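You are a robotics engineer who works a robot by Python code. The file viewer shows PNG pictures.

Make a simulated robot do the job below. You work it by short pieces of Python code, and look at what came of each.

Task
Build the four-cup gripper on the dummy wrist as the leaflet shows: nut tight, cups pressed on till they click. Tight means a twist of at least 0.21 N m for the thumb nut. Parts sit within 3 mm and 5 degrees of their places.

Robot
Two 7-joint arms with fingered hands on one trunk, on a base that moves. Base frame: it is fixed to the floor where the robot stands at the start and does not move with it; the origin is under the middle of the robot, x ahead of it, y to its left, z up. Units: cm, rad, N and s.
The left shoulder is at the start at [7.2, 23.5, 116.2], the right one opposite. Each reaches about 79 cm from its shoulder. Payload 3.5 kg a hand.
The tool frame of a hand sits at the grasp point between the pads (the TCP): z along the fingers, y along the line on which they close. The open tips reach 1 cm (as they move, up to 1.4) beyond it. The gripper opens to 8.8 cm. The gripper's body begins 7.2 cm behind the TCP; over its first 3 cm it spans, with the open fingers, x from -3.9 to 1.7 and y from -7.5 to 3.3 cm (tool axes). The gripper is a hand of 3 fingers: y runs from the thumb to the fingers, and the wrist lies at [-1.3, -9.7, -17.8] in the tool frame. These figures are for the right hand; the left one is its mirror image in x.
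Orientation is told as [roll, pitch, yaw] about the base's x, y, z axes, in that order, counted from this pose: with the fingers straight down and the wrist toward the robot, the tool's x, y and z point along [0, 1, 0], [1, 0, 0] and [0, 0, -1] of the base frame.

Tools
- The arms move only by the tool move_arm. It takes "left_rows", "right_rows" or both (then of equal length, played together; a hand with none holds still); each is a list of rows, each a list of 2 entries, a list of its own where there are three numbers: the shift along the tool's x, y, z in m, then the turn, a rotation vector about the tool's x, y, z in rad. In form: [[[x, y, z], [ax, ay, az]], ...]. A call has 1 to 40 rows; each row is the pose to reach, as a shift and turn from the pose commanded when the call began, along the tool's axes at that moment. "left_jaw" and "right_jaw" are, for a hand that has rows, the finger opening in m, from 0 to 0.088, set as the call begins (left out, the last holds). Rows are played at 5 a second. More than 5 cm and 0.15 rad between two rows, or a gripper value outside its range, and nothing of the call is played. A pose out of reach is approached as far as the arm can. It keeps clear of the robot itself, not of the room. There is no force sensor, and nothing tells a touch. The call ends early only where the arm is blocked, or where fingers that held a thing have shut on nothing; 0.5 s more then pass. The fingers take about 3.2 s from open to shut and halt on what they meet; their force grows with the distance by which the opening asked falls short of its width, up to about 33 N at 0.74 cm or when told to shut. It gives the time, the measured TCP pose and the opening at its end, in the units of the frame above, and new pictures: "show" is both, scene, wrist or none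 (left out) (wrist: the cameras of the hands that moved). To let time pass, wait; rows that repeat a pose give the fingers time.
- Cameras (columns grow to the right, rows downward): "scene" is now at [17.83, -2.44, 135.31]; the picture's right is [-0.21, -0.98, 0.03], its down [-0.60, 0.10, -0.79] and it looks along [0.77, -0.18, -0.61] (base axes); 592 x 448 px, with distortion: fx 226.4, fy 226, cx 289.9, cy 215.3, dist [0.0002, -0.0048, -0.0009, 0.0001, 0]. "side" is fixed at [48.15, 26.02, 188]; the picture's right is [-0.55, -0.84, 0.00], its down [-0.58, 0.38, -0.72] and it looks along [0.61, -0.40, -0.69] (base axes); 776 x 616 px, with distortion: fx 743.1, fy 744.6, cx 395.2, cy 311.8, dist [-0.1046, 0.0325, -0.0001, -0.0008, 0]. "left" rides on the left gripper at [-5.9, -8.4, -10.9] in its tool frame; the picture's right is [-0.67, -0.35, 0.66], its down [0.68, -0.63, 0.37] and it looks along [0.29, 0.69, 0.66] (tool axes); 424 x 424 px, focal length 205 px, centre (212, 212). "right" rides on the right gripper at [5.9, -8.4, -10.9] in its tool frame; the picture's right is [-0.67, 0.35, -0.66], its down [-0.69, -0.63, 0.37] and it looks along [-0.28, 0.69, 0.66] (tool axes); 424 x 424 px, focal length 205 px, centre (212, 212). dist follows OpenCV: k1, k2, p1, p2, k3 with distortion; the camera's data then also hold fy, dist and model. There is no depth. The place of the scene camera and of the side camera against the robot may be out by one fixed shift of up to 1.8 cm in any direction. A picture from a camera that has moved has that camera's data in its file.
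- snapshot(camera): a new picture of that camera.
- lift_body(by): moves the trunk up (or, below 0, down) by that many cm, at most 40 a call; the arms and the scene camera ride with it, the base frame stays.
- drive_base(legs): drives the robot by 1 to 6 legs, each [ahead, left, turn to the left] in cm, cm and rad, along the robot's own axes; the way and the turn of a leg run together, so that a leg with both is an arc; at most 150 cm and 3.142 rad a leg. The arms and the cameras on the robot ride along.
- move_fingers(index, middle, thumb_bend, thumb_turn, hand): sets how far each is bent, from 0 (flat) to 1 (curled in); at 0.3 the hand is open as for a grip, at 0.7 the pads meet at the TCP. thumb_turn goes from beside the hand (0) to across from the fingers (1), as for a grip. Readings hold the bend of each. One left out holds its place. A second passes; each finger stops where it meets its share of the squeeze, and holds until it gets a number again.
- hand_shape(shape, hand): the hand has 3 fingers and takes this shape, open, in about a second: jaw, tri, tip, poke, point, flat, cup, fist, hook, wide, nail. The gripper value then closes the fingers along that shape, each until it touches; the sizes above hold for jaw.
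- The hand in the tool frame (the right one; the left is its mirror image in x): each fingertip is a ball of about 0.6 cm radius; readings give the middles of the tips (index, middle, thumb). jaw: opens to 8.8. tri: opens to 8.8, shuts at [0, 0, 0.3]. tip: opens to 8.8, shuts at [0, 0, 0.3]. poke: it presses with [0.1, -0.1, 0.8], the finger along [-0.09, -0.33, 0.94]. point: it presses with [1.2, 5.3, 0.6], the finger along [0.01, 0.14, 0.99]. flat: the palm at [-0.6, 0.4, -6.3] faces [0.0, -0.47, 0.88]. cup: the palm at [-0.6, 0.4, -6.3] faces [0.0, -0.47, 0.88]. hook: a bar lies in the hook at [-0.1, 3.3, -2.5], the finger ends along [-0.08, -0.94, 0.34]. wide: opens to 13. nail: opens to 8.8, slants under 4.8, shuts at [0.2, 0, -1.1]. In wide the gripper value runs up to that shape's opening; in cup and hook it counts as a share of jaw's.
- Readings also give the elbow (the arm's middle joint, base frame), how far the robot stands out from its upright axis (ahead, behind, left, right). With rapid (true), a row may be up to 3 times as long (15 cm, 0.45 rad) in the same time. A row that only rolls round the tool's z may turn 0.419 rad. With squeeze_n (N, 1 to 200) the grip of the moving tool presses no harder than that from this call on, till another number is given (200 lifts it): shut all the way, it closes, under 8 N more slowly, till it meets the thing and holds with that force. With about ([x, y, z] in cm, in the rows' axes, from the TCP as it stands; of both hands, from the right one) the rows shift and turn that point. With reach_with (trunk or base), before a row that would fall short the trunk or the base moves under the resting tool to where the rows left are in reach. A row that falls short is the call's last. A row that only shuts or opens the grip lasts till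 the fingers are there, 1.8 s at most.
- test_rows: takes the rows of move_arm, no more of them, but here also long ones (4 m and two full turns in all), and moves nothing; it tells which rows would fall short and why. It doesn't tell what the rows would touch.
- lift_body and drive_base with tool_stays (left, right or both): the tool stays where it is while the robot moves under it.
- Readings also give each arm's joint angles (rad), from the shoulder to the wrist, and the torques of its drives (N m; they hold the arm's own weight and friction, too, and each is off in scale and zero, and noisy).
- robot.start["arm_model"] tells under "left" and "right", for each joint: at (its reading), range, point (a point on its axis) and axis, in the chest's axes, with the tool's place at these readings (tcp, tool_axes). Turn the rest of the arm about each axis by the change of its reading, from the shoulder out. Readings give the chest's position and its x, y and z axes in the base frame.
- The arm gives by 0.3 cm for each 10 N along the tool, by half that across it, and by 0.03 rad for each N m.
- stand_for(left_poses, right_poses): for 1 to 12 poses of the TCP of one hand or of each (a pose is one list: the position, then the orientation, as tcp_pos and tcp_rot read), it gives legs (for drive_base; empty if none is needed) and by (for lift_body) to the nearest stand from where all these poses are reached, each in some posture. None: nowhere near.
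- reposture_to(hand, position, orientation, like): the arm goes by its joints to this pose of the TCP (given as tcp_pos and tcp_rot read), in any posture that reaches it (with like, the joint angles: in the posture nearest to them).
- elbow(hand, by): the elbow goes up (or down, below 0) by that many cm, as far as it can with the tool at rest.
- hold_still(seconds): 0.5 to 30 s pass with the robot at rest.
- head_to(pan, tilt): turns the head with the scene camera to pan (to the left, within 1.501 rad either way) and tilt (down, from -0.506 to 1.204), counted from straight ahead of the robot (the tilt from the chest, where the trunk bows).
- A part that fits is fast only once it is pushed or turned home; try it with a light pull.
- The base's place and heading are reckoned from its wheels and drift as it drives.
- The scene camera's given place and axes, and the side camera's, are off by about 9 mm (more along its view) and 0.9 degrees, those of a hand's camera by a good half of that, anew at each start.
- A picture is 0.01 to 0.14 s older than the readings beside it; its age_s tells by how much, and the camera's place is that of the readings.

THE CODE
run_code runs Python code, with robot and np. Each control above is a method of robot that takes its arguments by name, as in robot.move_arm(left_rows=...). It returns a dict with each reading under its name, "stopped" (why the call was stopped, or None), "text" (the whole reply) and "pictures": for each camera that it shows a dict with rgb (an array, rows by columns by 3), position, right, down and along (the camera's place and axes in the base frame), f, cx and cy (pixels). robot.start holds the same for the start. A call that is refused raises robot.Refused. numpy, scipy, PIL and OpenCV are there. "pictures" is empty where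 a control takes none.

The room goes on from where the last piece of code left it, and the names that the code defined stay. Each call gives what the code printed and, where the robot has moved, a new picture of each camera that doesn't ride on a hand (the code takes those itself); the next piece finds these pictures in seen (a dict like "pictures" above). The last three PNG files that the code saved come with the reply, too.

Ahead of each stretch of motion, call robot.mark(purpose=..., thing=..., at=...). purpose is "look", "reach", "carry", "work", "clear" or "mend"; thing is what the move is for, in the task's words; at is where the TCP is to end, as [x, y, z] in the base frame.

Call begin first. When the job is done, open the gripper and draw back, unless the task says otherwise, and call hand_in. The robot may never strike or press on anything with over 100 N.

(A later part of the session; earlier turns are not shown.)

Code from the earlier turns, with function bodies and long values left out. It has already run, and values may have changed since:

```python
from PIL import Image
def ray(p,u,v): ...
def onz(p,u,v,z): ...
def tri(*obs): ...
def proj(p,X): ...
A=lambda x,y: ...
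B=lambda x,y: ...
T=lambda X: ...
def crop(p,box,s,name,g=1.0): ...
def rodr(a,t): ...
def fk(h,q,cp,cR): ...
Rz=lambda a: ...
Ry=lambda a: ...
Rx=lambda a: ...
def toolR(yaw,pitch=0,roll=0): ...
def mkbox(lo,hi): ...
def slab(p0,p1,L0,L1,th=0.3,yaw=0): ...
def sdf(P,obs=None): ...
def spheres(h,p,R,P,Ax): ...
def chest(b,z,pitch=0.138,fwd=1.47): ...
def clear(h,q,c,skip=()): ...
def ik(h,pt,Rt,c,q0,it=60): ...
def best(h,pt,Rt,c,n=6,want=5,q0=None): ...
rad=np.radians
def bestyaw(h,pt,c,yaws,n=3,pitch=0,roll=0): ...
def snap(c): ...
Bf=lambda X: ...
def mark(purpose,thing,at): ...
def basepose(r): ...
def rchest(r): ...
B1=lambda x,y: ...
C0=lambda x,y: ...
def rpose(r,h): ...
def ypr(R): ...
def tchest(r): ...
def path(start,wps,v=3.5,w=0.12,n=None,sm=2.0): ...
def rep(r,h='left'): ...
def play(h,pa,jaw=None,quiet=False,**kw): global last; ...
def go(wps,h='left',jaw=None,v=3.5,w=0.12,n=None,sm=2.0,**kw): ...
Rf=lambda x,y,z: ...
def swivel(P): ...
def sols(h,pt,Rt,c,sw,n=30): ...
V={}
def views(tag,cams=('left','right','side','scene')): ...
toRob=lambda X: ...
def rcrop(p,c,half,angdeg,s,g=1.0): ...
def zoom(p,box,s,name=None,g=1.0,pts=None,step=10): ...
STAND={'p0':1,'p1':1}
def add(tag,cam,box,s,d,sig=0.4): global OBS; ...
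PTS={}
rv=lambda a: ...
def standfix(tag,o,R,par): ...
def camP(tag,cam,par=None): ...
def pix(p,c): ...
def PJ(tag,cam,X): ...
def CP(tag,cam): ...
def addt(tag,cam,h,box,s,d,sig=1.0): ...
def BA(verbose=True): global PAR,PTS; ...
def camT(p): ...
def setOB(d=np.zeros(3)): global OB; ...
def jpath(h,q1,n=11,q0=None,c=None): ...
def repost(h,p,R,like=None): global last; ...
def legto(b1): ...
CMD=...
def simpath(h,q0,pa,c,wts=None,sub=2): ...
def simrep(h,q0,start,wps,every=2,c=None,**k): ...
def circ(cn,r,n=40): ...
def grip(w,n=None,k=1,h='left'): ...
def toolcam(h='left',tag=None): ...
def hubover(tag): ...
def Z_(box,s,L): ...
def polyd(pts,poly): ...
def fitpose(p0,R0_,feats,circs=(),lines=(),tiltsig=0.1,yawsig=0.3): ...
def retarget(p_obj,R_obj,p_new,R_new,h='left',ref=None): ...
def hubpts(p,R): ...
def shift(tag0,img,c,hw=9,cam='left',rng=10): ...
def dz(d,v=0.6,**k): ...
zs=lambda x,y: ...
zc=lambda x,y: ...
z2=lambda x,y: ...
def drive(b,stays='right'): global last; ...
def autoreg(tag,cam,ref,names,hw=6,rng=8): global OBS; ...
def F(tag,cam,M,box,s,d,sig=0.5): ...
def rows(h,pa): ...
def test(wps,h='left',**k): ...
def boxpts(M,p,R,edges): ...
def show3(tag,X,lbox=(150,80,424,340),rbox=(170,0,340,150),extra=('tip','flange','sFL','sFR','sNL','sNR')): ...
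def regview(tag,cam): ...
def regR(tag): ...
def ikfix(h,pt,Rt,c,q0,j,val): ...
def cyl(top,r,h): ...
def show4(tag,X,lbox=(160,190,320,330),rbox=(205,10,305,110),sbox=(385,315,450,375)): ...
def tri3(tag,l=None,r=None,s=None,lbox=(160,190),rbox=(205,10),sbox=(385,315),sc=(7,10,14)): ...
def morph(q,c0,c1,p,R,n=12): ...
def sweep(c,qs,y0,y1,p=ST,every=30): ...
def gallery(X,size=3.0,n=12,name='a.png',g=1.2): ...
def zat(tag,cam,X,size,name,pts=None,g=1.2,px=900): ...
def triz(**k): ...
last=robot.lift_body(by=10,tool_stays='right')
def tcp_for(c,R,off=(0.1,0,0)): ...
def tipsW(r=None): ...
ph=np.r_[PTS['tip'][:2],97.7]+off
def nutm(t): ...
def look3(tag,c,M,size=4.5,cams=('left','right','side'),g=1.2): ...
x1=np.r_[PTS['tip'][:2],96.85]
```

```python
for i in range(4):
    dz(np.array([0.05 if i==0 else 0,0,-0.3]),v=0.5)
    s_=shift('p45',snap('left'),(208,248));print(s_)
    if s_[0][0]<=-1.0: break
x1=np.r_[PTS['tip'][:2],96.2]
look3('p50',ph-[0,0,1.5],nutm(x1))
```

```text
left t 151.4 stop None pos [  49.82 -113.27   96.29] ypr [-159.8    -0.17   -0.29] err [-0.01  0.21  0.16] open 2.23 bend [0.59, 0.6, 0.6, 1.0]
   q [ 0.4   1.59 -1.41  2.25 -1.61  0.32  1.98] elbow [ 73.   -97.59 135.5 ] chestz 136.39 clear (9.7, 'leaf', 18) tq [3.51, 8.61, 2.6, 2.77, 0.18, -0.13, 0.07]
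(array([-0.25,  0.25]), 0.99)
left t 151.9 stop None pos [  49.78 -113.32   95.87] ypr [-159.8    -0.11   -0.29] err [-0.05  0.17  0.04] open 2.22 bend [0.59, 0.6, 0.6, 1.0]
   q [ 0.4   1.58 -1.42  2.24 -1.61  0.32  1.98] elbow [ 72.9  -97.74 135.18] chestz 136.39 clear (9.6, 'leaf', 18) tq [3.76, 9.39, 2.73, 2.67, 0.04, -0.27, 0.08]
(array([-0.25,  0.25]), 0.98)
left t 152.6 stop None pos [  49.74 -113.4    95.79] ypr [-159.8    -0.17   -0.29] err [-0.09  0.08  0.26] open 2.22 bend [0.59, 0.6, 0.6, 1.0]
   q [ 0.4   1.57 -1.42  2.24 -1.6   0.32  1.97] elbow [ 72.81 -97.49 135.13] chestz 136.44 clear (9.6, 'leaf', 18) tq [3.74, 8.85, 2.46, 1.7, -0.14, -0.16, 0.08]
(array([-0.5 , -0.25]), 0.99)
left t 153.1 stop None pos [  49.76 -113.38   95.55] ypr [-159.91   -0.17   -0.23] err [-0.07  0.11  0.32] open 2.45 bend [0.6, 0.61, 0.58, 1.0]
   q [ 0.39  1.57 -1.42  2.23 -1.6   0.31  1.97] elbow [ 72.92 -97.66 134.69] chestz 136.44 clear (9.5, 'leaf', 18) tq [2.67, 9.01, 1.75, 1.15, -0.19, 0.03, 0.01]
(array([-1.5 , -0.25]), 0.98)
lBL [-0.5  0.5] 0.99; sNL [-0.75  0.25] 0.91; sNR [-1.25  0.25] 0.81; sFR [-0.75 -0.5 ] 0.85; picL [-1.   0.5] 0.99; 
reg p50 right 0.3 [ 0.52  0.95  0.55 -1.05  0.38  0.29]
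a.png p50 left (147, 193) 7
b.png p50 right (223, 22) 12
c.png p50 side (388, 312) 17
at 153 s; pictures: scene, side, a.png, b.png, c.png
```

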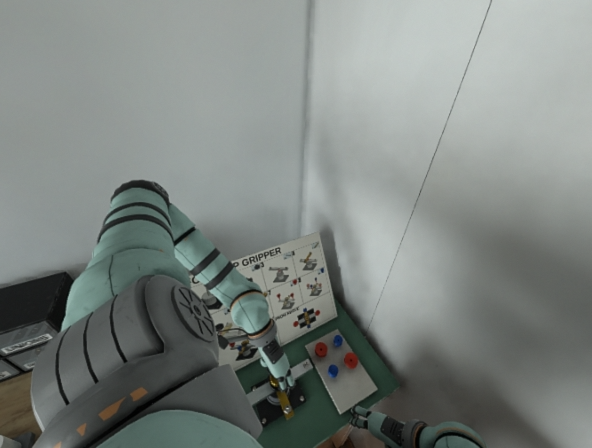

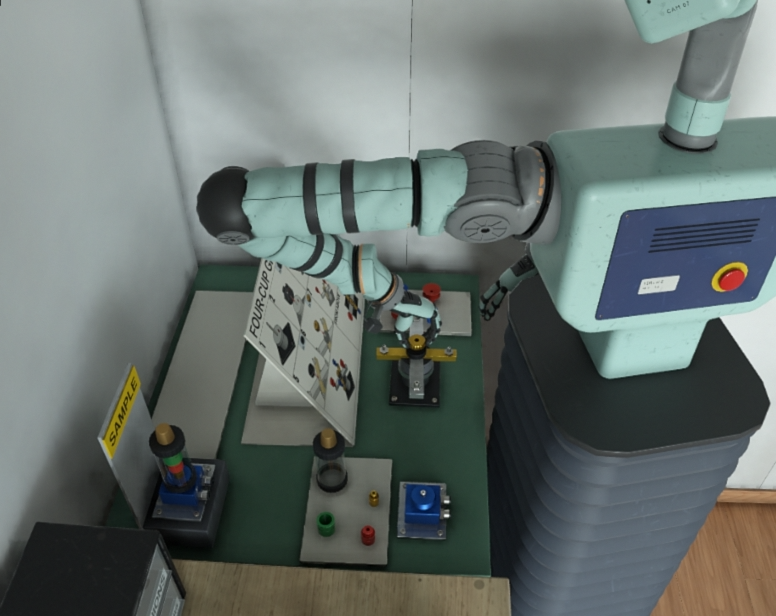

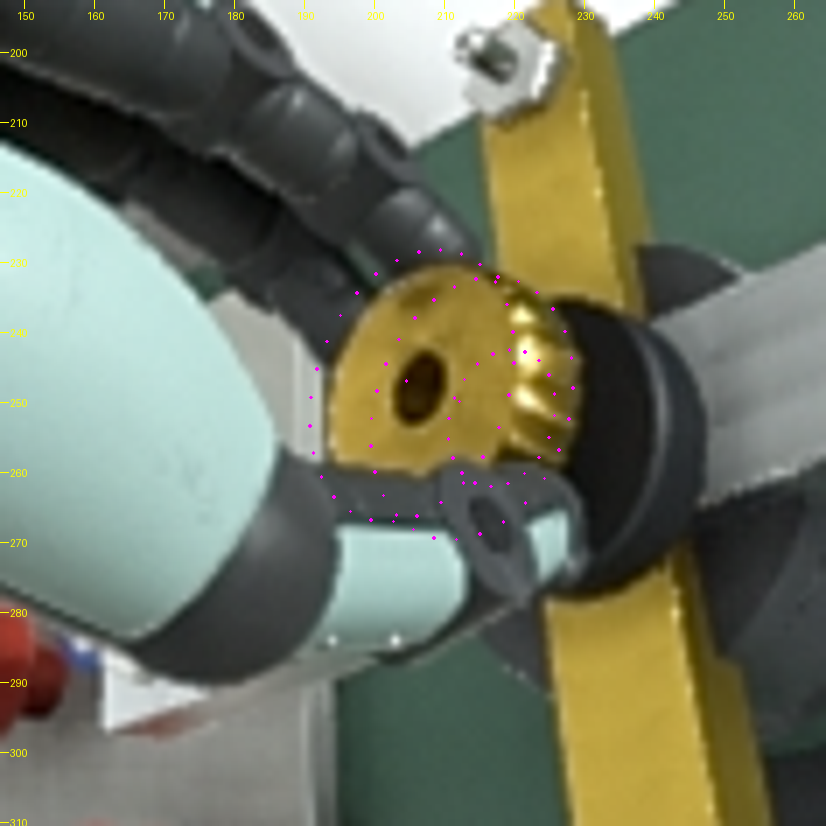

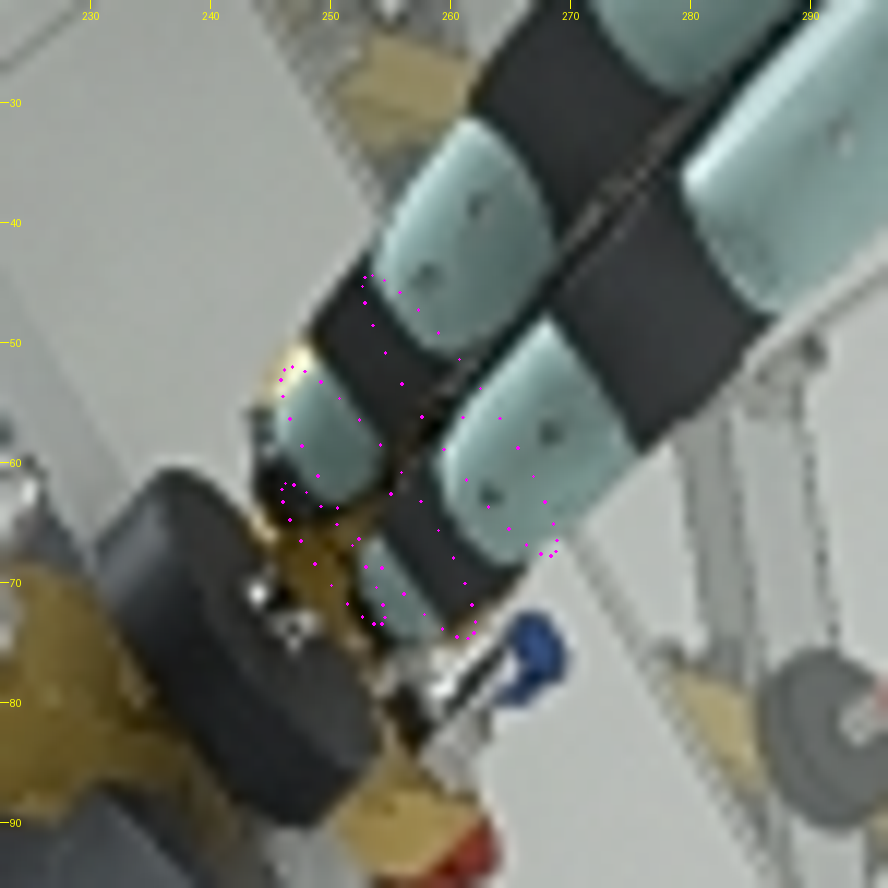

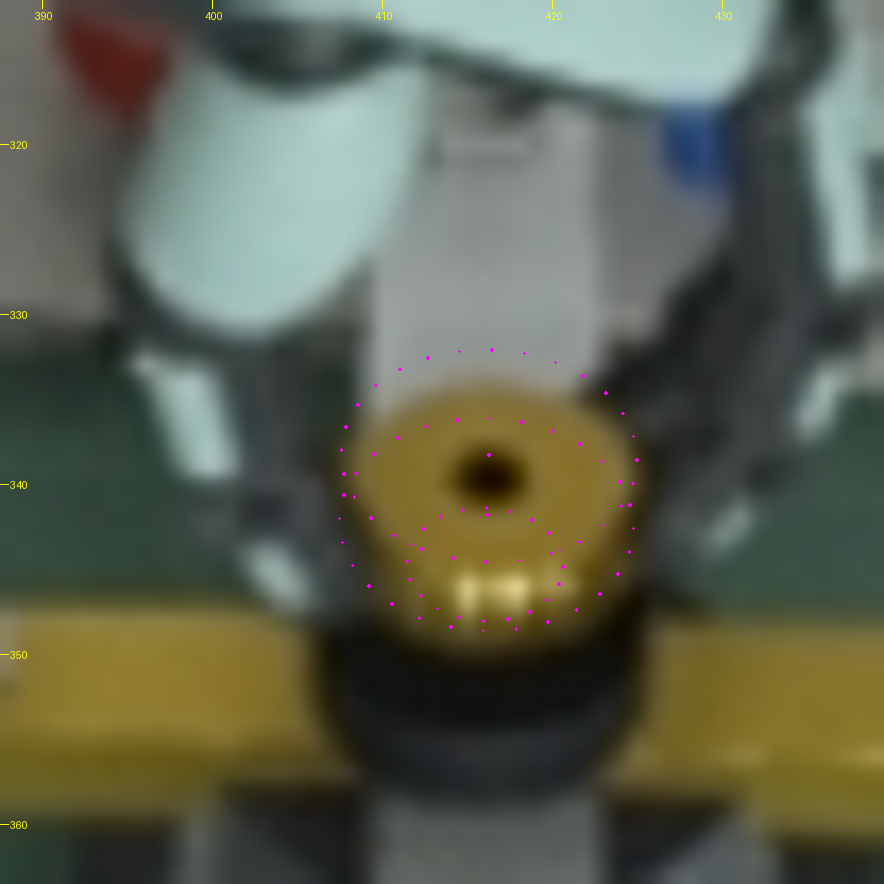

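```python
print(triz(a=(420,388),c=(490,479)))
p,R=CMD['left'];NO=np.array([0.05,0.17,0]);AX=p+R@NO;print(AX)
def arc(y0,y1,z0,z1,w=0.145,ax=None):
    ax=AX if ax is None else ax
    n=int(np.ceil(abs(rad(y1-y0))/w+1.6));wt=np.ones(n)
    if n>=4: wt[0]=wt[-1]=0.4;wt[1]=wt[-2]=0.8
    out=[]
    for t in np.cumsum(wt)/wt.sum():
        R_=toolR(rad(y0+(y1-y0)*t));out.append((np.r_[ax[:2],z0+(z1-z0)*t]-R_@NO,R_))
    return out
pa=arc(-160,-345,AX[2],AX[2])
t=robot.test_rows(left_rows=rows('left',pa))['text'];print(t[:300])
Q=simpath('left',last['left_joint angles'],pa,tchest(last));print(Q[-1],min(clear('left',q,tchest(last),('table',)) for q in Q))
if t.startswith('every row'):
    mark('work','thumb nut',pa[-1][0])
    play('left',pa);print(last['left_fingertips'])
    x1=np.r_[PTS['tip'][:2],95.85]
    look3('p51',x1-[0,0,0.5],nutm(x1))
```

```text
[  49.66 -113.5    95.87] [0.04, 0.04]
[  49.66 -113.5    95.87]
[  49.69 -113.59   95.23]
every row is in reach
left fingertips at the last pose, as now bent (base frame): [[121.8, -26.1, 95.0], [120.5, -25.7, 95.1], [120.1, -29.3, 95.1]]
[ 1.33  0.66 -2.34  2.3  -2.66  1.71  0.09] (7.5, 'leaf', 0)
left t 158.2 stop None pos [  49.68 -113.65   95.63] ypr [15.07 -0.06  0.23] err [0.15 0.04 0.4 ] open 2.25 bend [0.59, 0.59, 0.61, 1.0]
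   q [ 1.35  0.66 -2.35  2.33 -2.65  1.71  0.12] elbow [  58.96 -125.22  132.31] chestz 136.18 clear (11.5, 'leaf', 7) tq [8.01, 1.37, 3.37, 3.14, -0.59, -1.25, -0.09]
[[-0.56, 1.9, 0.28], [0.96, 1.82, 0.3], [0.02, -1.7, 0.34]]
lBL [-1.    0.25] 0.98; sNL [-1.25 -0.25] 0.91; sNR [-1.25  0.25] 0.79; sFR [-2.75 -2.75] 0.78; picL [-1.    0.25] 0.99; 
reg p51 right 0.6 [-1.22  0.11 -0.3   0.02 -1.07 -0.16]
a.png p51 left (152, 192) 7
b.png p51 right (217, 24) 12
c.png p51 side (391, 316) 18
at 158 s; pictures: scene, side, a.png, b.png, c.png
```

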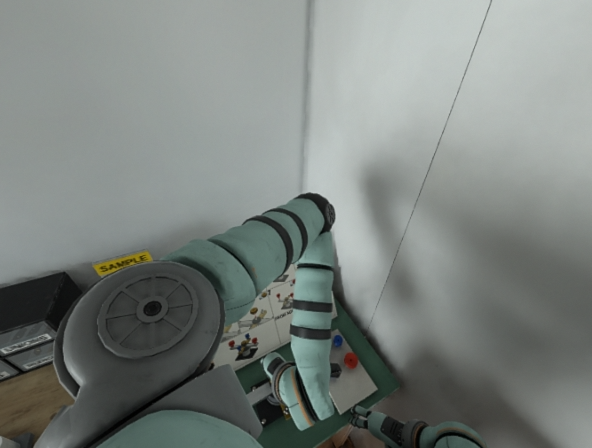

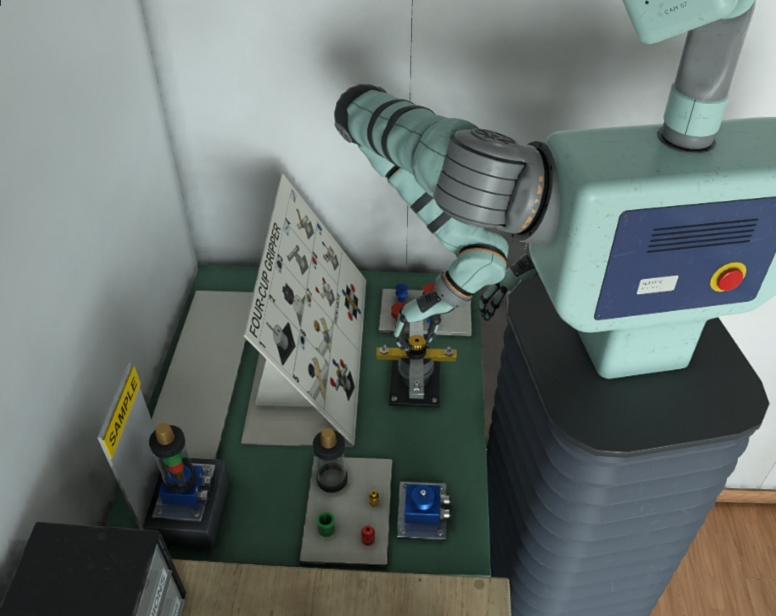

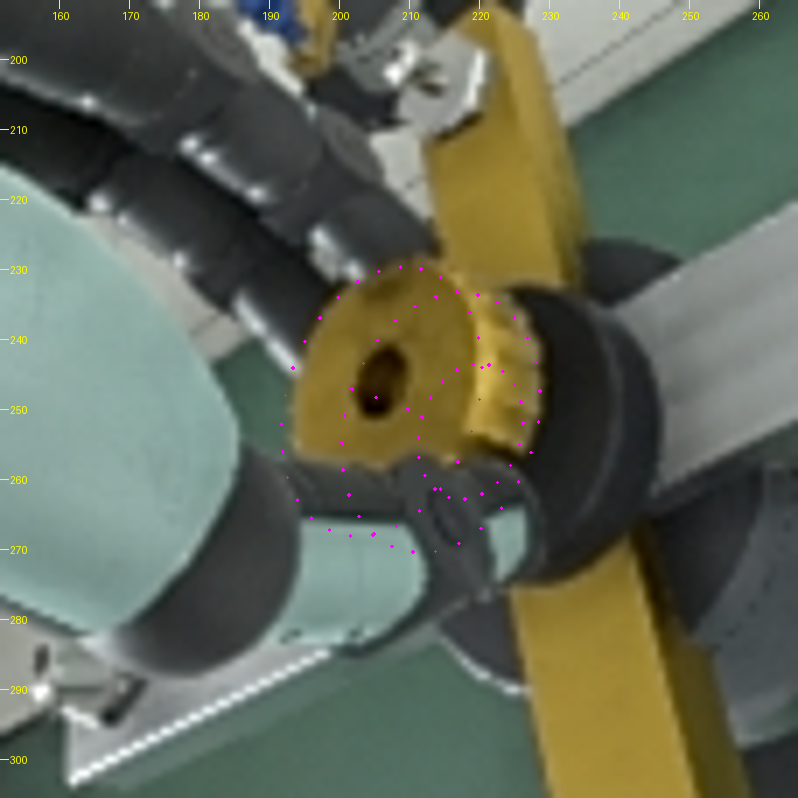

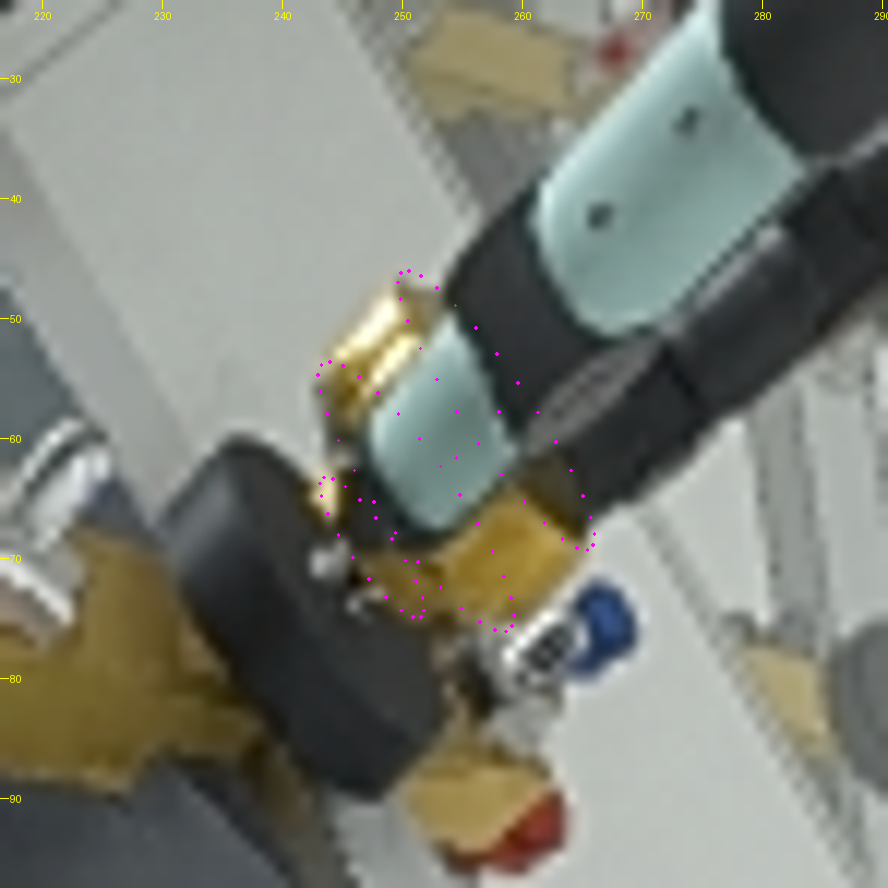

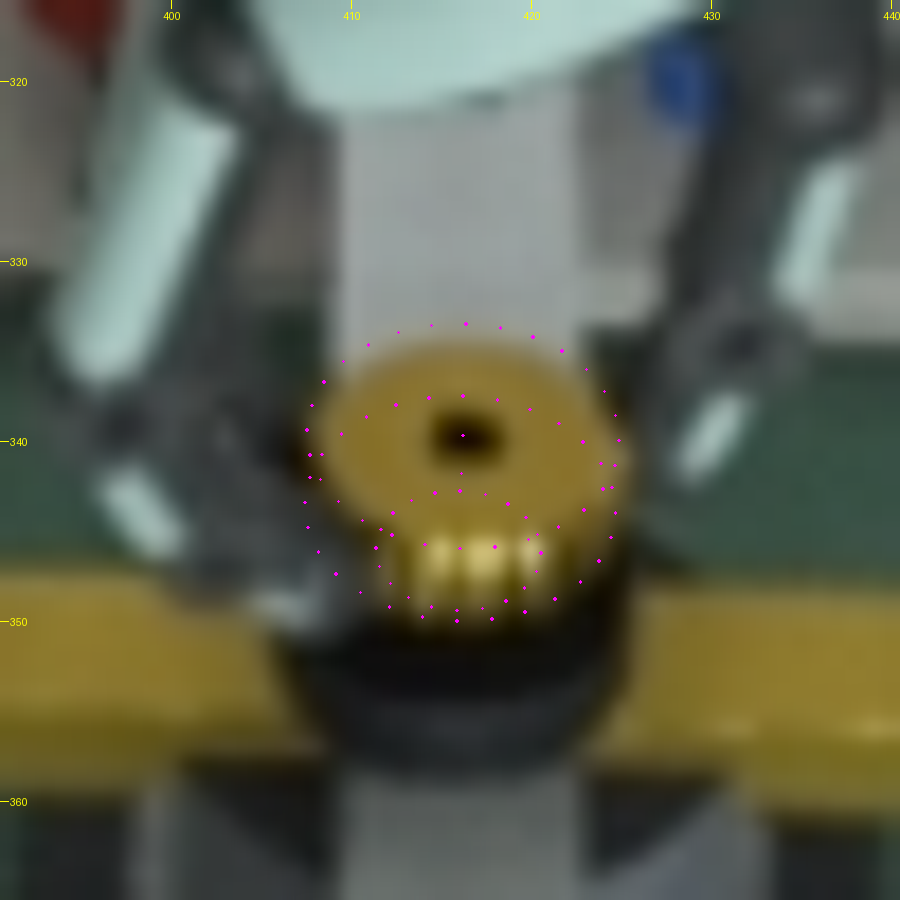

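```python
def holey(rgb):
    g=rgb[335:346,411:422,0].astype(float);bg=np.median(g);w=np.clip(bg-g-12,0,None)
    return 411+(w.sum(0)@np.arange(11))/w.sum(),335+(w.sum(1)@np.arange(11))/w.sum()
for t in ('p50','p51'): print(t,np.round(holey(V[t]['side']['rgb']),3))
print(np.round([holey(snap('side')['rgb']) for i in range(4)],3))
print(PJ('p51','side',np.array([[49.68,-113.45,95.85],[49.68,-113.45,94.85]])))
r=robot.snapshot(camera='side');print(r.keys())
```

```text
p50 [416.   339.89]
p51 [415.75 340.56]
[[415.74 340.55]
 [415.74 340.58]
 [415.72 340.58]
 [415.72 340.57]]
[[416.24 339.7 ]
 [416.09 343.71]]
dict_keys(['stopped', 'text', 'taken', 'pictures'])
at 158 s; pictures: none, as the robot has not moved
```

```python
def holey(rgb,c=(416.3,340.0)):
    yy,xx=np.mgrid[330:352,406:427];g=rgb[330:352,406:427].astype(float)@[.3,.59,.11]
    for it in range(4):
        r=np.hypot((xx-c[0])/1.25,yy-c[1]);bg=np.median(g[(r>3)&(r<4.5)]);w=np.clip(bg-g-5,0,None)*(r<3.3)
        c=((w*xx).sum()/w.sum(),(w*yy).sum()/w.sum())
    return np.round([c[0],c[1],95.85-(c[1]-339.7)/4.01,w.sum()],3)
for t in ('p50','p51'): print(t,holey(V[t]['side']['rgb']).tolist())
for i in range(3):print(holey(snap('side')['rgb']).tolist())
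```

```text
p50 [416.276, 339.613, 95.872, 813.59]
p51 [416.395, 339.876, 95.806, 712.46]
[416.384, 339.878, 95.806, 712.78]
[416.391, 339.878, 95.806, 716.86]
[416.398, 339.88, 95.805, 703.88]
at 158 s; pictures: none, as the robot has not moved
```

```python
NO=np.array([0.05,0.07,0]);AX=np.array([49.785,-113.56,0]);YS,YE=-158,-350;ycur=-345;ztop=95.806;LOG=[]
def stroke(sq=10,y1=None,w=0.2):
    global ycur,ztop
    y1=YE if y1 is None else y1
    z0=ztop-0.33;pb=arc(ycur,YS,CMD['left'][0][2],z0,w=0.26)
    mark('reach','thumb nut',pb[-1][0])
    play('left',[CMD['left']]+pb,jaw=3.8,rapid=True)
    if last['stopped']: return False
    pf=arc(YS,y1,z0,z0-0.125*(YS-y1)/360,w=w)
    mark('work','thumb nut',pf[-1][0])
    play('left',[CMD['left']]+pf,jaw=0,squeeze_n=sq,**(dict(rapid=True) if w>0.149 else {}));ycur=y1
    h=np.mean([holey(snap('side')['rgb']) for i in range(2)],0);ztop=h[2];LOG.append(h)
    print('   NUT',h.round(3).tolist(),last['left_fingertips'])
    return not last['stopped']
ok=stroke()
if ok and ztop<95.77: ok=stroke()
x1=np.r_[PTS['tip'][:2],ztop]
look3('p52',x1-[0,0,0.5],nutm(x1))
```

```text
left t 162.8 stop None pos [  49.98 -113.35   95.64] ypr [-157.68   -0.06   -0.46] err [0.15 0.13 0.16] open 3.79 bend [0.52, 0.53, 0.53, 1.0]
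   q [ 0.4   1.58 -1.44  2.24 -1.65  0.28  2.06] elbow [ 72.74 -97.53 134.98] chestz 136.38 clear (9.4, 'leaf', 18) tq [4.26, 9.07, 2.5, 2.82, 0.17, -0.04, 0.03]
left t 168.1 stop None pos [  49.7  -113.55   95.57] ypr [10.2   0.23  0.46] err [-0.03  0.07  0.16] open 2.33 bend [0.59, 0.6, 0.59, 1.0]
   q [ 1.35  0.64 -2.39  2.34 -2.72  1.72  0.09] elbow [  57.91 -125.76  132.45] chestz 136.3 clear (11.3, 'leaf', 7) tq [8.66, 2.72, 2.6, 3.01, -0.07, -0.19, 0.07]
   NUT [416.47, 340.134, 95.742, 706.528] [[-0.62, 1.84, 0.29], [0.93, 1.72, 0.37], [-0.1, -1.81, 0.18]]
left t 173.2 stop None pos [  49.61 -113.31   95.42] ypr [-158.14   -0.23   -0.34] err [-0.22  0.18  0.01] open 3.7 bend [0.52, 0.53, 0.53, 1.0]
   q [ 0.39  1.57 -1.42  2.24 -1.66  0.29  2.06] elbow [ 72.75 -97.56 134.49] chestz 136.3 clear (9.4, 'leaf', 14) tq [3.43, 8.39, 2.49, 2.82, 0.13, -0.12, 0.13]
left t 178.4 stop None pos [  49.81 -113.69   95.37] ypr [10.03 -0.29  0.23] err [ 0.09 -0.07  0.02] open 2.24 bend [0.6, 0.59, 0.59, 1.0]
   q [ 1.34  0.63 -2.38  2.34 -2.73  1.75  0.08] elbow [  58.24 -125.53  132.09] chestz 136.52 clear (11.4, 'leaf', 7) tq [6.95, 1.59, 1.7, 5.07, 0.71, -0.22, -0.15]
   NUT [416.25, 340.322, 95.695, 664.13] [[-0.59, 1.69, 0.26], [0.82, 1.78, 0.39], [-0.05, -1.76, 0.17]]
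lBL [-1.    0.25] 0.98; sNL [-1.25 -0.25] 0.89; sNR [-1.25  0.  ] 0.82; sFR [-2.5  -2.25] 0.78; picL [-1.    0.25] 0.99; 
reg p52 right 0.6 [-1.2  -0.13 -0.33  0.16 -1.05 -0.22]
a.png p52 left (154, 195) 7
b.png p52 right (216, 25) 12
c.png p52 side (391, 317) 18
at 178 s; pictures: scene, side, a.png, b.png, c.png
```

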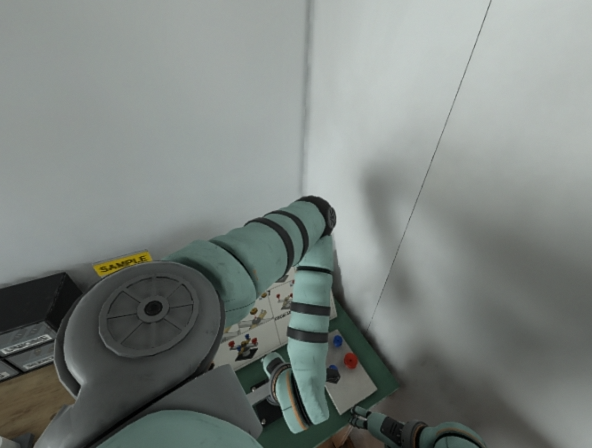

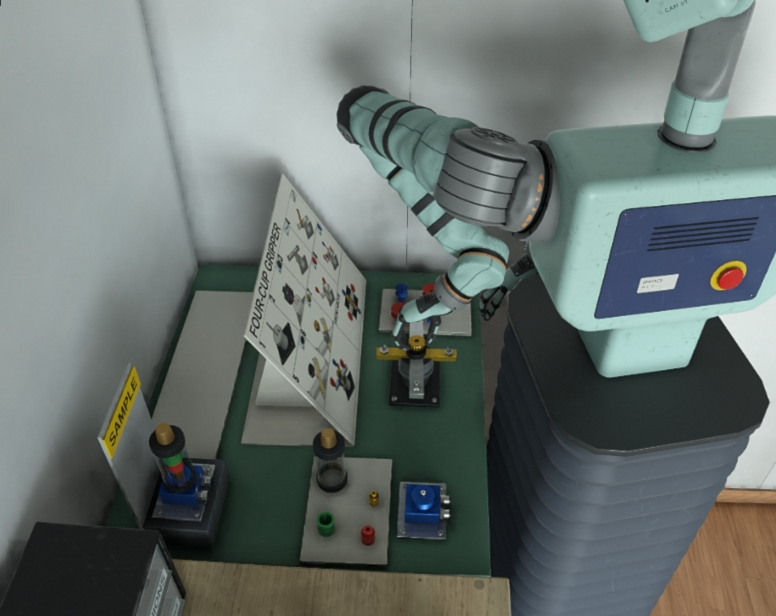

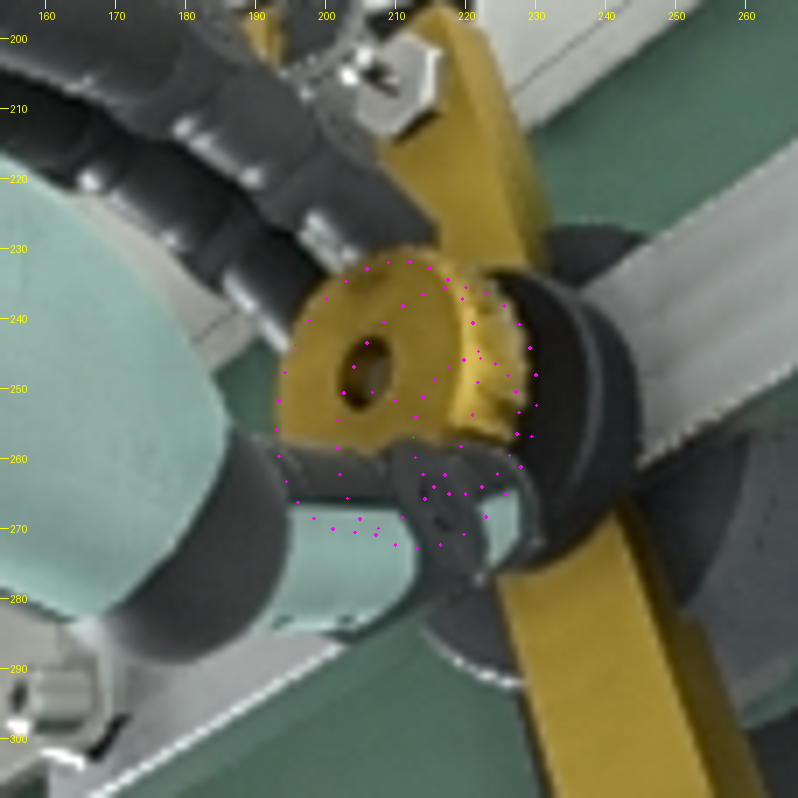

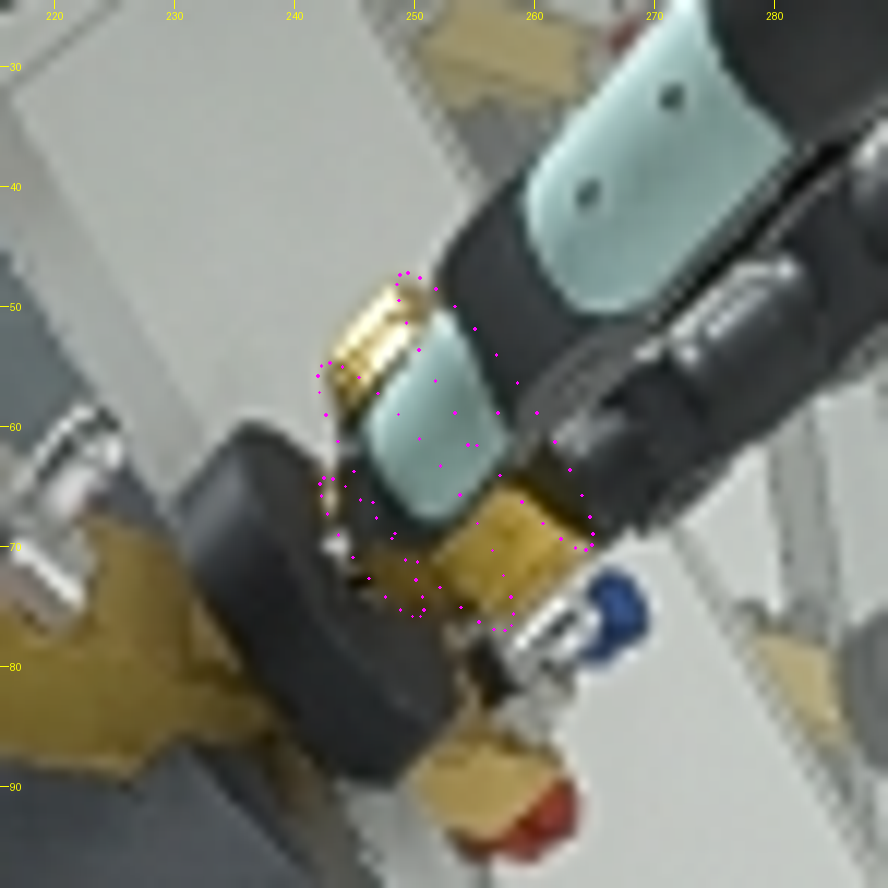

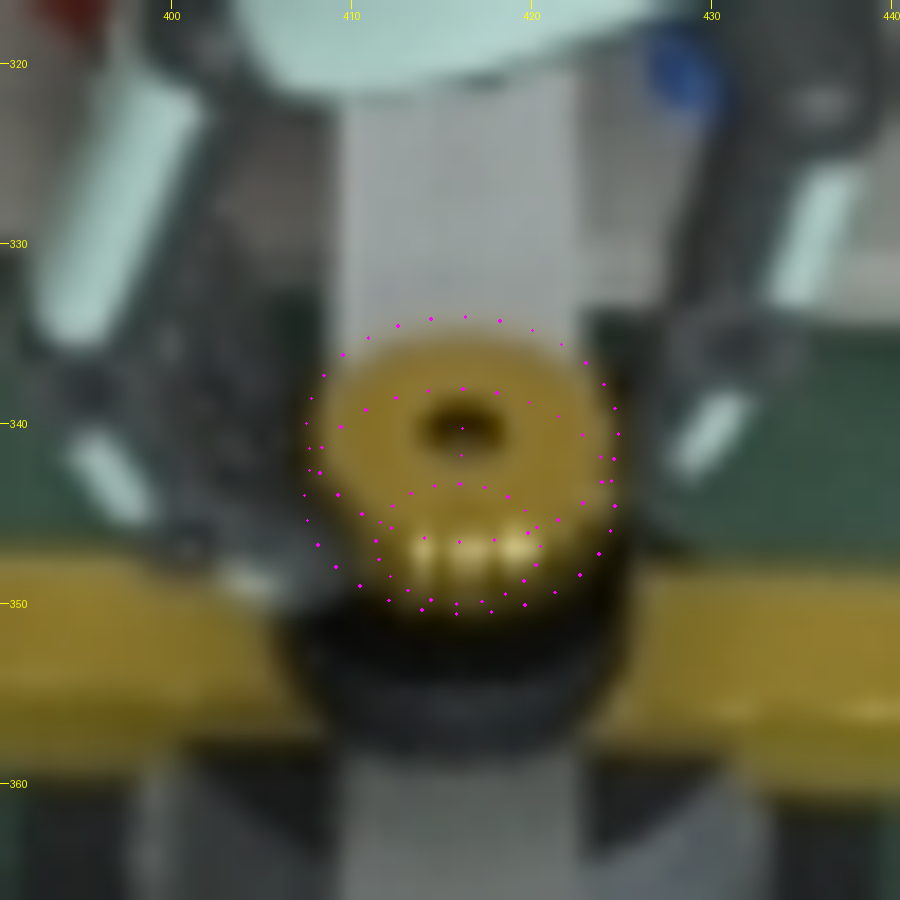

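```python
def edgez(rgb):
    a=rgb[330:338,414:419].astype(float).mean(1);b=a[:,2]/a[:,0];hi,lo=b[0],b[-1]
    return 329.5+np.clip((b-lo)/(hi-lo),0,1).sum()
e0=edgez(V['p50']['side']['rgb'])
for t in ('p50','p51','p52'): print(t,round(95.87-(edgez(V[t]['side']['rgb'])-e0)/4.01,3))
def JT(r):
    p,R,P,Ax=fk('left',np.array(r['left_joint angles']),*tchest(r));return np.hstack([np.cross(Ax,(p-P)/100),Ax])
print(np.round(JT(last),3).tolist())
def wrench(r,t0):
    J=JT(r);sg=np.array([.5,.5,.3,.3,.08,.08,.04]);pr=np.array([20,20,20,.1,.1,1])
    A=np.vstack([J/sg[:,None],np.diag(1/pr)]);b=np.r_[(np.array(r['left_joint torques'])-t0)/sg,np.zeros(6)]
    return np.linalg.lstsq(A,b,rcond=None)[0],np.sqrt(np.diag(np.linalg.inv(A.T@A)))
print(wrench(last,np.array([8.66, 2.72, 2.6, 3.01, -0.07, -0.19, 0.07])))
print(wrench(V['p51']['r'],np.array([8.66, 2.72, 2.6, 3.01, -0.07, -0.19, 0.07])))
print(wrench(V['p50']['r'],np.array(V['p49']['r']['left_joint torques'])))
im=Image.new('RGB',(1200,400))
for i,t in enumerate(('p50','p51','p52')): im.paste(crop(V[t]['right'],(230,52,258,80),14,None,1.7),(400*i,0))
im.save('a.png')
```

```text
p50 95.87
p51 95.766
p52 95.65
[[0.042, -0.422, 0.155, -0.934, -0.201, -0.294], [0.242, -0.033, 0.05, -0.232, -0.285, 0.93], [-0.333, -0.23, 0.016, -0.562, 0.82, 0.111], [-0.156, 0.302, 0.137, 0.734, 0.556, -0.389], [0.081, 0.175, 0.05, 0.664, -0.471, 0.581], [0.16, -0.001, 0.089, -0.203, -0.914, 0.352], [0.015, -0.027, 0.008, -0.596, -0.108, 0.796]]
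(array([-1.19,  5.02,  2.1 , -0.03, -0.01, -0.13]), array([0.68, 0.57, 1.12, 0.09, 0.1 , 0.07]))
(array([-3.52,  0.32, -4.92, -0.02,  0.01, -0.09]), array([0.67, 0.56, 1.12, 0.09, 0.1 , 0.07]))
(array([ 2.23,  0.9 , -3.27, -0.  , -0.  , -0.07]), array([0.85, 0.66, 1.56, 0.09, 0.1 , 0.07]))
at 178 s; pictures: a.png
```

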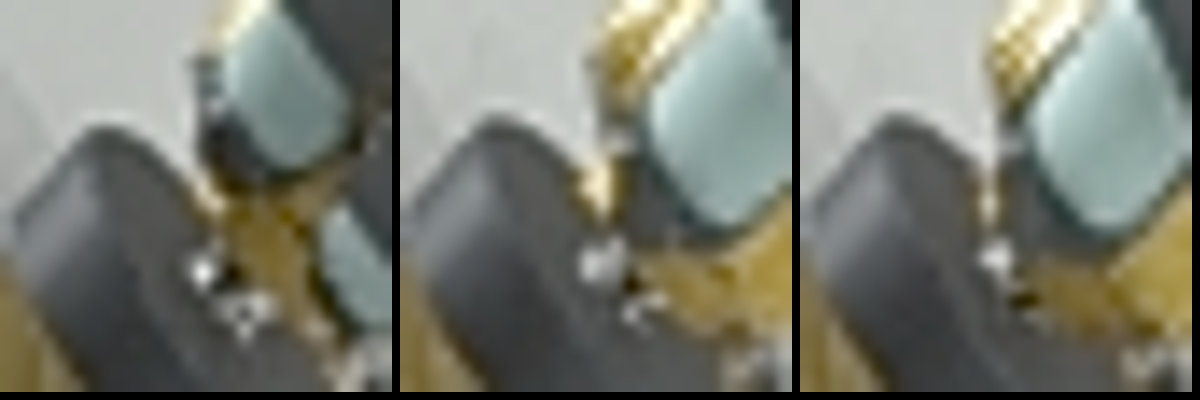

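```python
T0=np.array([8.66, 2.72, 2.6, 3.01, -0.07, -0.19, 0.07]);ztop=95.66
def stroke(sq=12,y1=None,w=0.2):
    global ycur,ztop
    y1=YE if y1 is None else y1
    z0=ztop-0.3;pb=arc(ycur,YS,CMD['left'][0][2],z0,w=0.26)
    mark('reach','thumb nut',pb[-1][0])
    play('left',[CMD['left']]+pb,jaw=3.8,rapid=True)
    if last['stopped']: return False
    pf=arc(YS,y1,z0,z0-0.125*(YS-y1)/360,w=w)
    mark('work','thumb nut',pf[-1][0])
    play('left',[CMD['left']]+pf,jaw=0,squeeze_n=sq,**(dict(rapid=True) if w>0.149 else {}));ycur=y1
    ztop=95.87-(np.mean([edgez(snap('side')['rgb']) for i in range(2)])-e0)/4.01
    print('   NUT',round(ztop,3),last['left_fingertips'],wrench(last,T0)[0])
    return not last['stopped']
ok=stroke()
x1=np.r_[PTS['tip'][:2],ztop]
look3('p53',x1-[0,0,0.5],nutm(x1))
```

```text
left t 182.8 stop None pos [  49.77 -113.44   95.33] ypr [-157.73   -0.29   -0.17] err [-0.06  0.04 -0.03] open 3.72 bend [0.53, 0.52, 0.53, 1.0]
   q [ 0.35  1.57 -1.39  2.23 -1.66  0.29  2.05] elbow [ 72.99 -97.11 134.39] chestz 136.38 clear (9.3, 'leaf', 14) tq [3.24, 8.33, 2.32, 2.87, 0.22, -0.17, 0.05]
left t 188.1 stop None pos [  49.81 -113.67   95.34] ypr [10.14 -0.34  0.11] err [ 0.09 -0.04  0.05] open 2.06 bend [0.6, 0.6, 0.59, 1.0]
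   q [ 1.34  0.64 -2.38  2.34 -2.74  1.76  0.08] elbow [  58.44 -125.18  131.91] chestz 136.29 clear (11.2, 'leaf', 7) tq [8.6, 1.92, 2.51, 4.48, 0.2, -0.4, -0.05]
   NUT 95.592 [[-0.52, 1.61, 0.38], [0.86, 1.66, 0.43], [0.09, -1.87, 0.16]] [-2.08  2.26  2.27 -0.02  0.02 -0.08]
lBL [-1.  0.] 0.98; sNL [-1.25 -0.25] 0.87; sNR [-1.5  -0.25] 0.78; sFR [-0.5  -0.25] 0.78; picL [-1.  0.] 1.0; 
reg p53 right 0.5 [-1.01  0.14 -0.07  0.09 -1.11 -0.29]
a.png p53 left (152, 194) 7
b.png p53 right (215, 25) 12
c.png p53 side (391, 317) 18
at 188 s; pictures: scene, side, a.png, b.png, c.png
```

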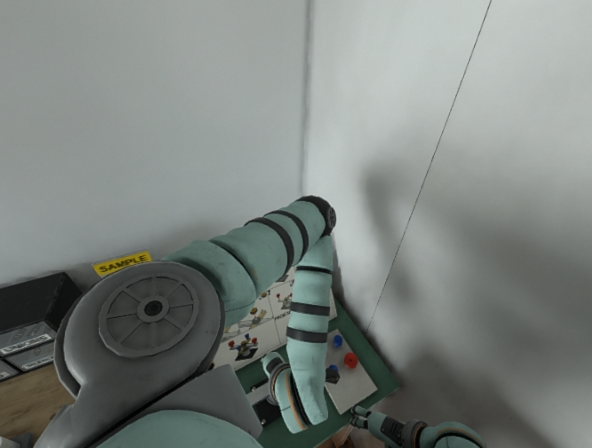

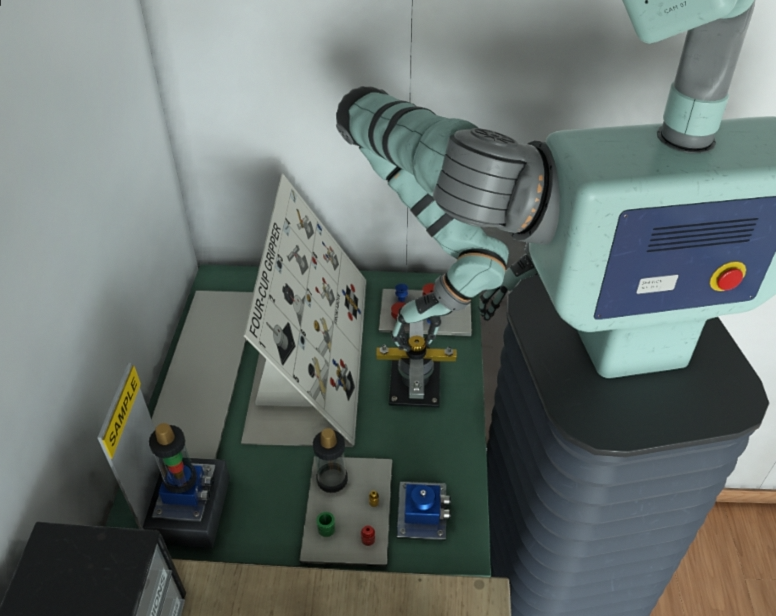

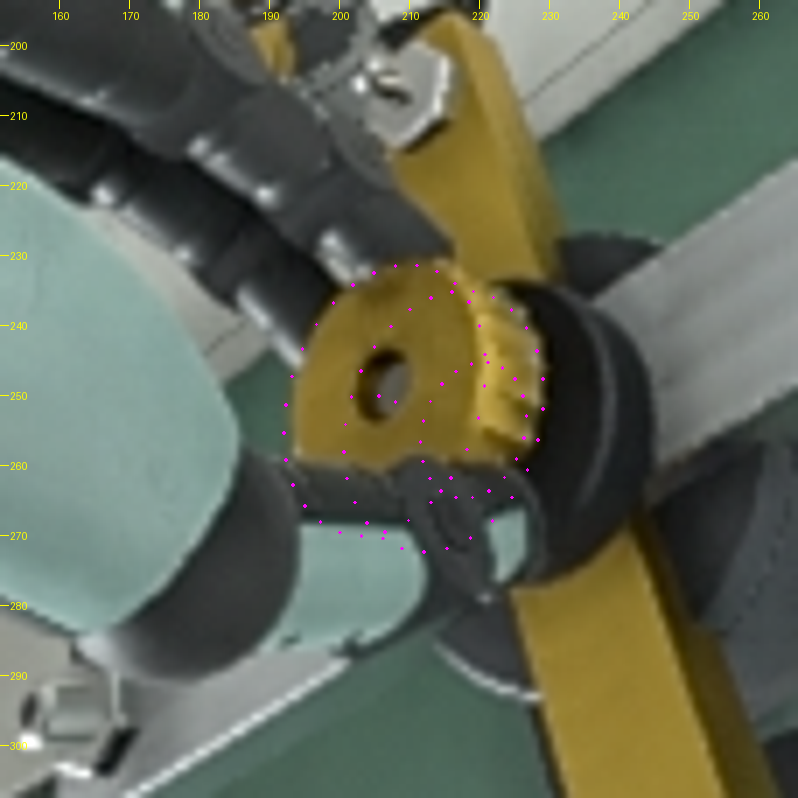

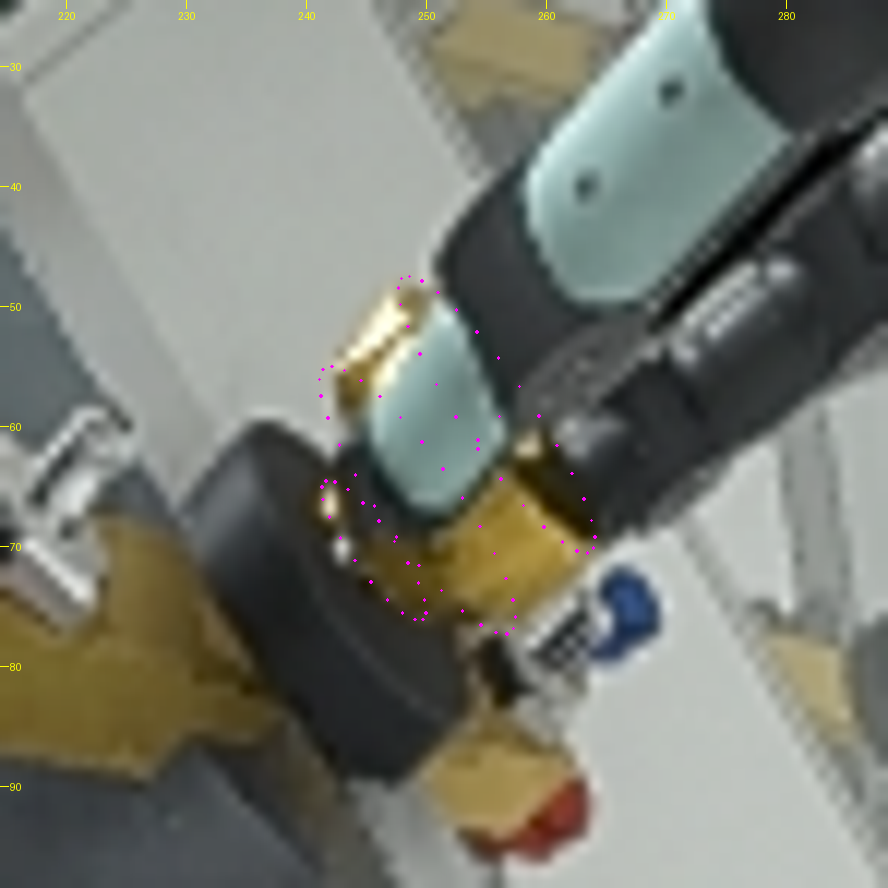

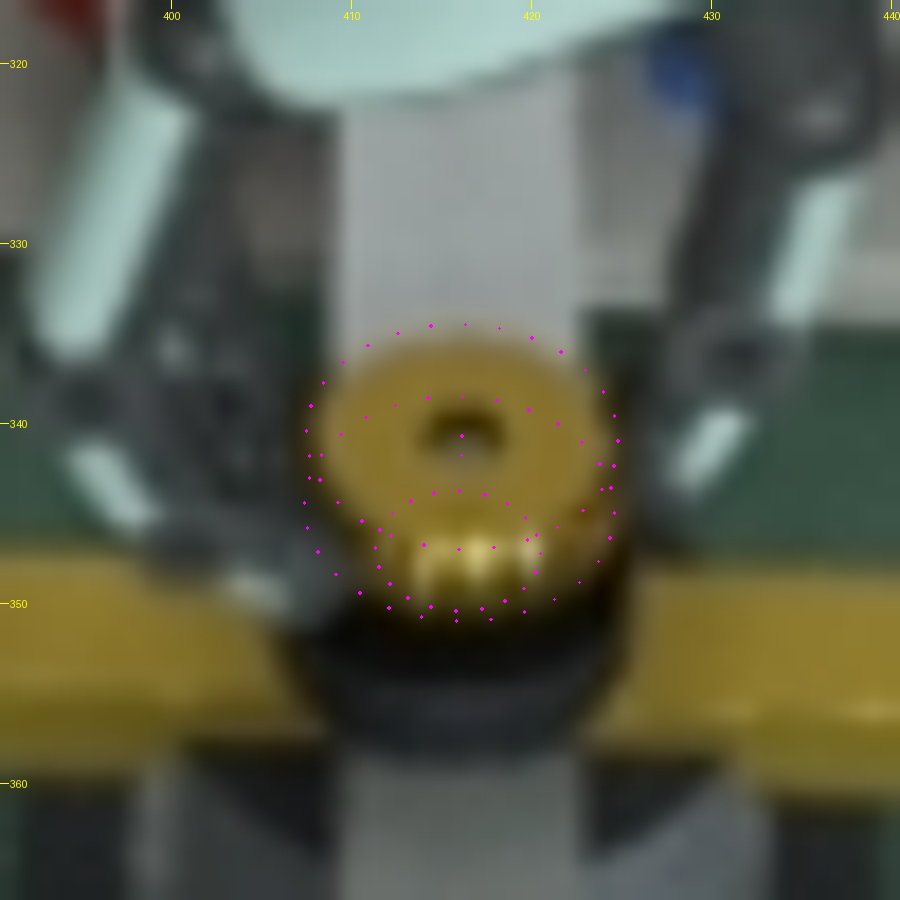

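```python
AX[:2]+=[-0.03,-0.04]
ok=stroke(sq=14)
x1=np.r_[PTS['tip'][:2],ztop]
look3('p54',x1-[0,0,0.5],nutm(x1))
```

```text
left t 192.5 stop None pos [  49.68 -113.45   95.37] ypr [-157.91   -0.17   -0.34] err [-0.12  0.08  0.08] open 3.87 bend [0.53, 0.53, 0.52, 1.0]
   q [ 0.35  1.56 -1.38  2.23 -1.68  0.3   2.07] elbow [ 72.88 -97.17 134.42] chestz 136.28 clear (9.2, 'leaf', 14) tq [3.1, 9.2, 2.5, 2.95, 0.15, -0.19, 0.04]
left t 197.8 stop None pos [  49.82 -113.6    95.21] ypr [10.08 -0.11  0.23] err [ 0.13  0.07 -0.02] open 2.04 bend [0.6, 0.61, 0.59, 1.0]
   q [ 1.33  0.64 -2.38  2.34 -2.74  1.75  0.08] elbow [  58.27 -125.29  131.64] chestz 136.21 clear (11.1, 'leaf', 7) tq [7.15, 1.67, 1.68, 5.54, 0.72, -0.38, -0.1]
   NUT 95.548 [[-0.46, 1.72, 0.38], [0.92, 1.53, 0.32], [0.18, -1.72, 0.26]] [-2.11  5.47  2.32 -0.05  0.02 -0.06]
lBL [-1.    0.25] 0.98; sNL [-1.25 -0.25] 0.92; sNR [-1.25  0.25] 0.81; sFR [-2.75 -2.5 ] 0.77; picL [-1.    0.25] 0.99; 
reg p54 right 0.7 [-1.24  0.03 -0.39  0.11 -1.05 -0.21]
a.png p54 left (153, 194) 7
b.png p54 right (215, 26) 12
c.png p54 side (391, 317) 18
at 198 s; pictures: scene, side, a.png, b.png, c.png
```

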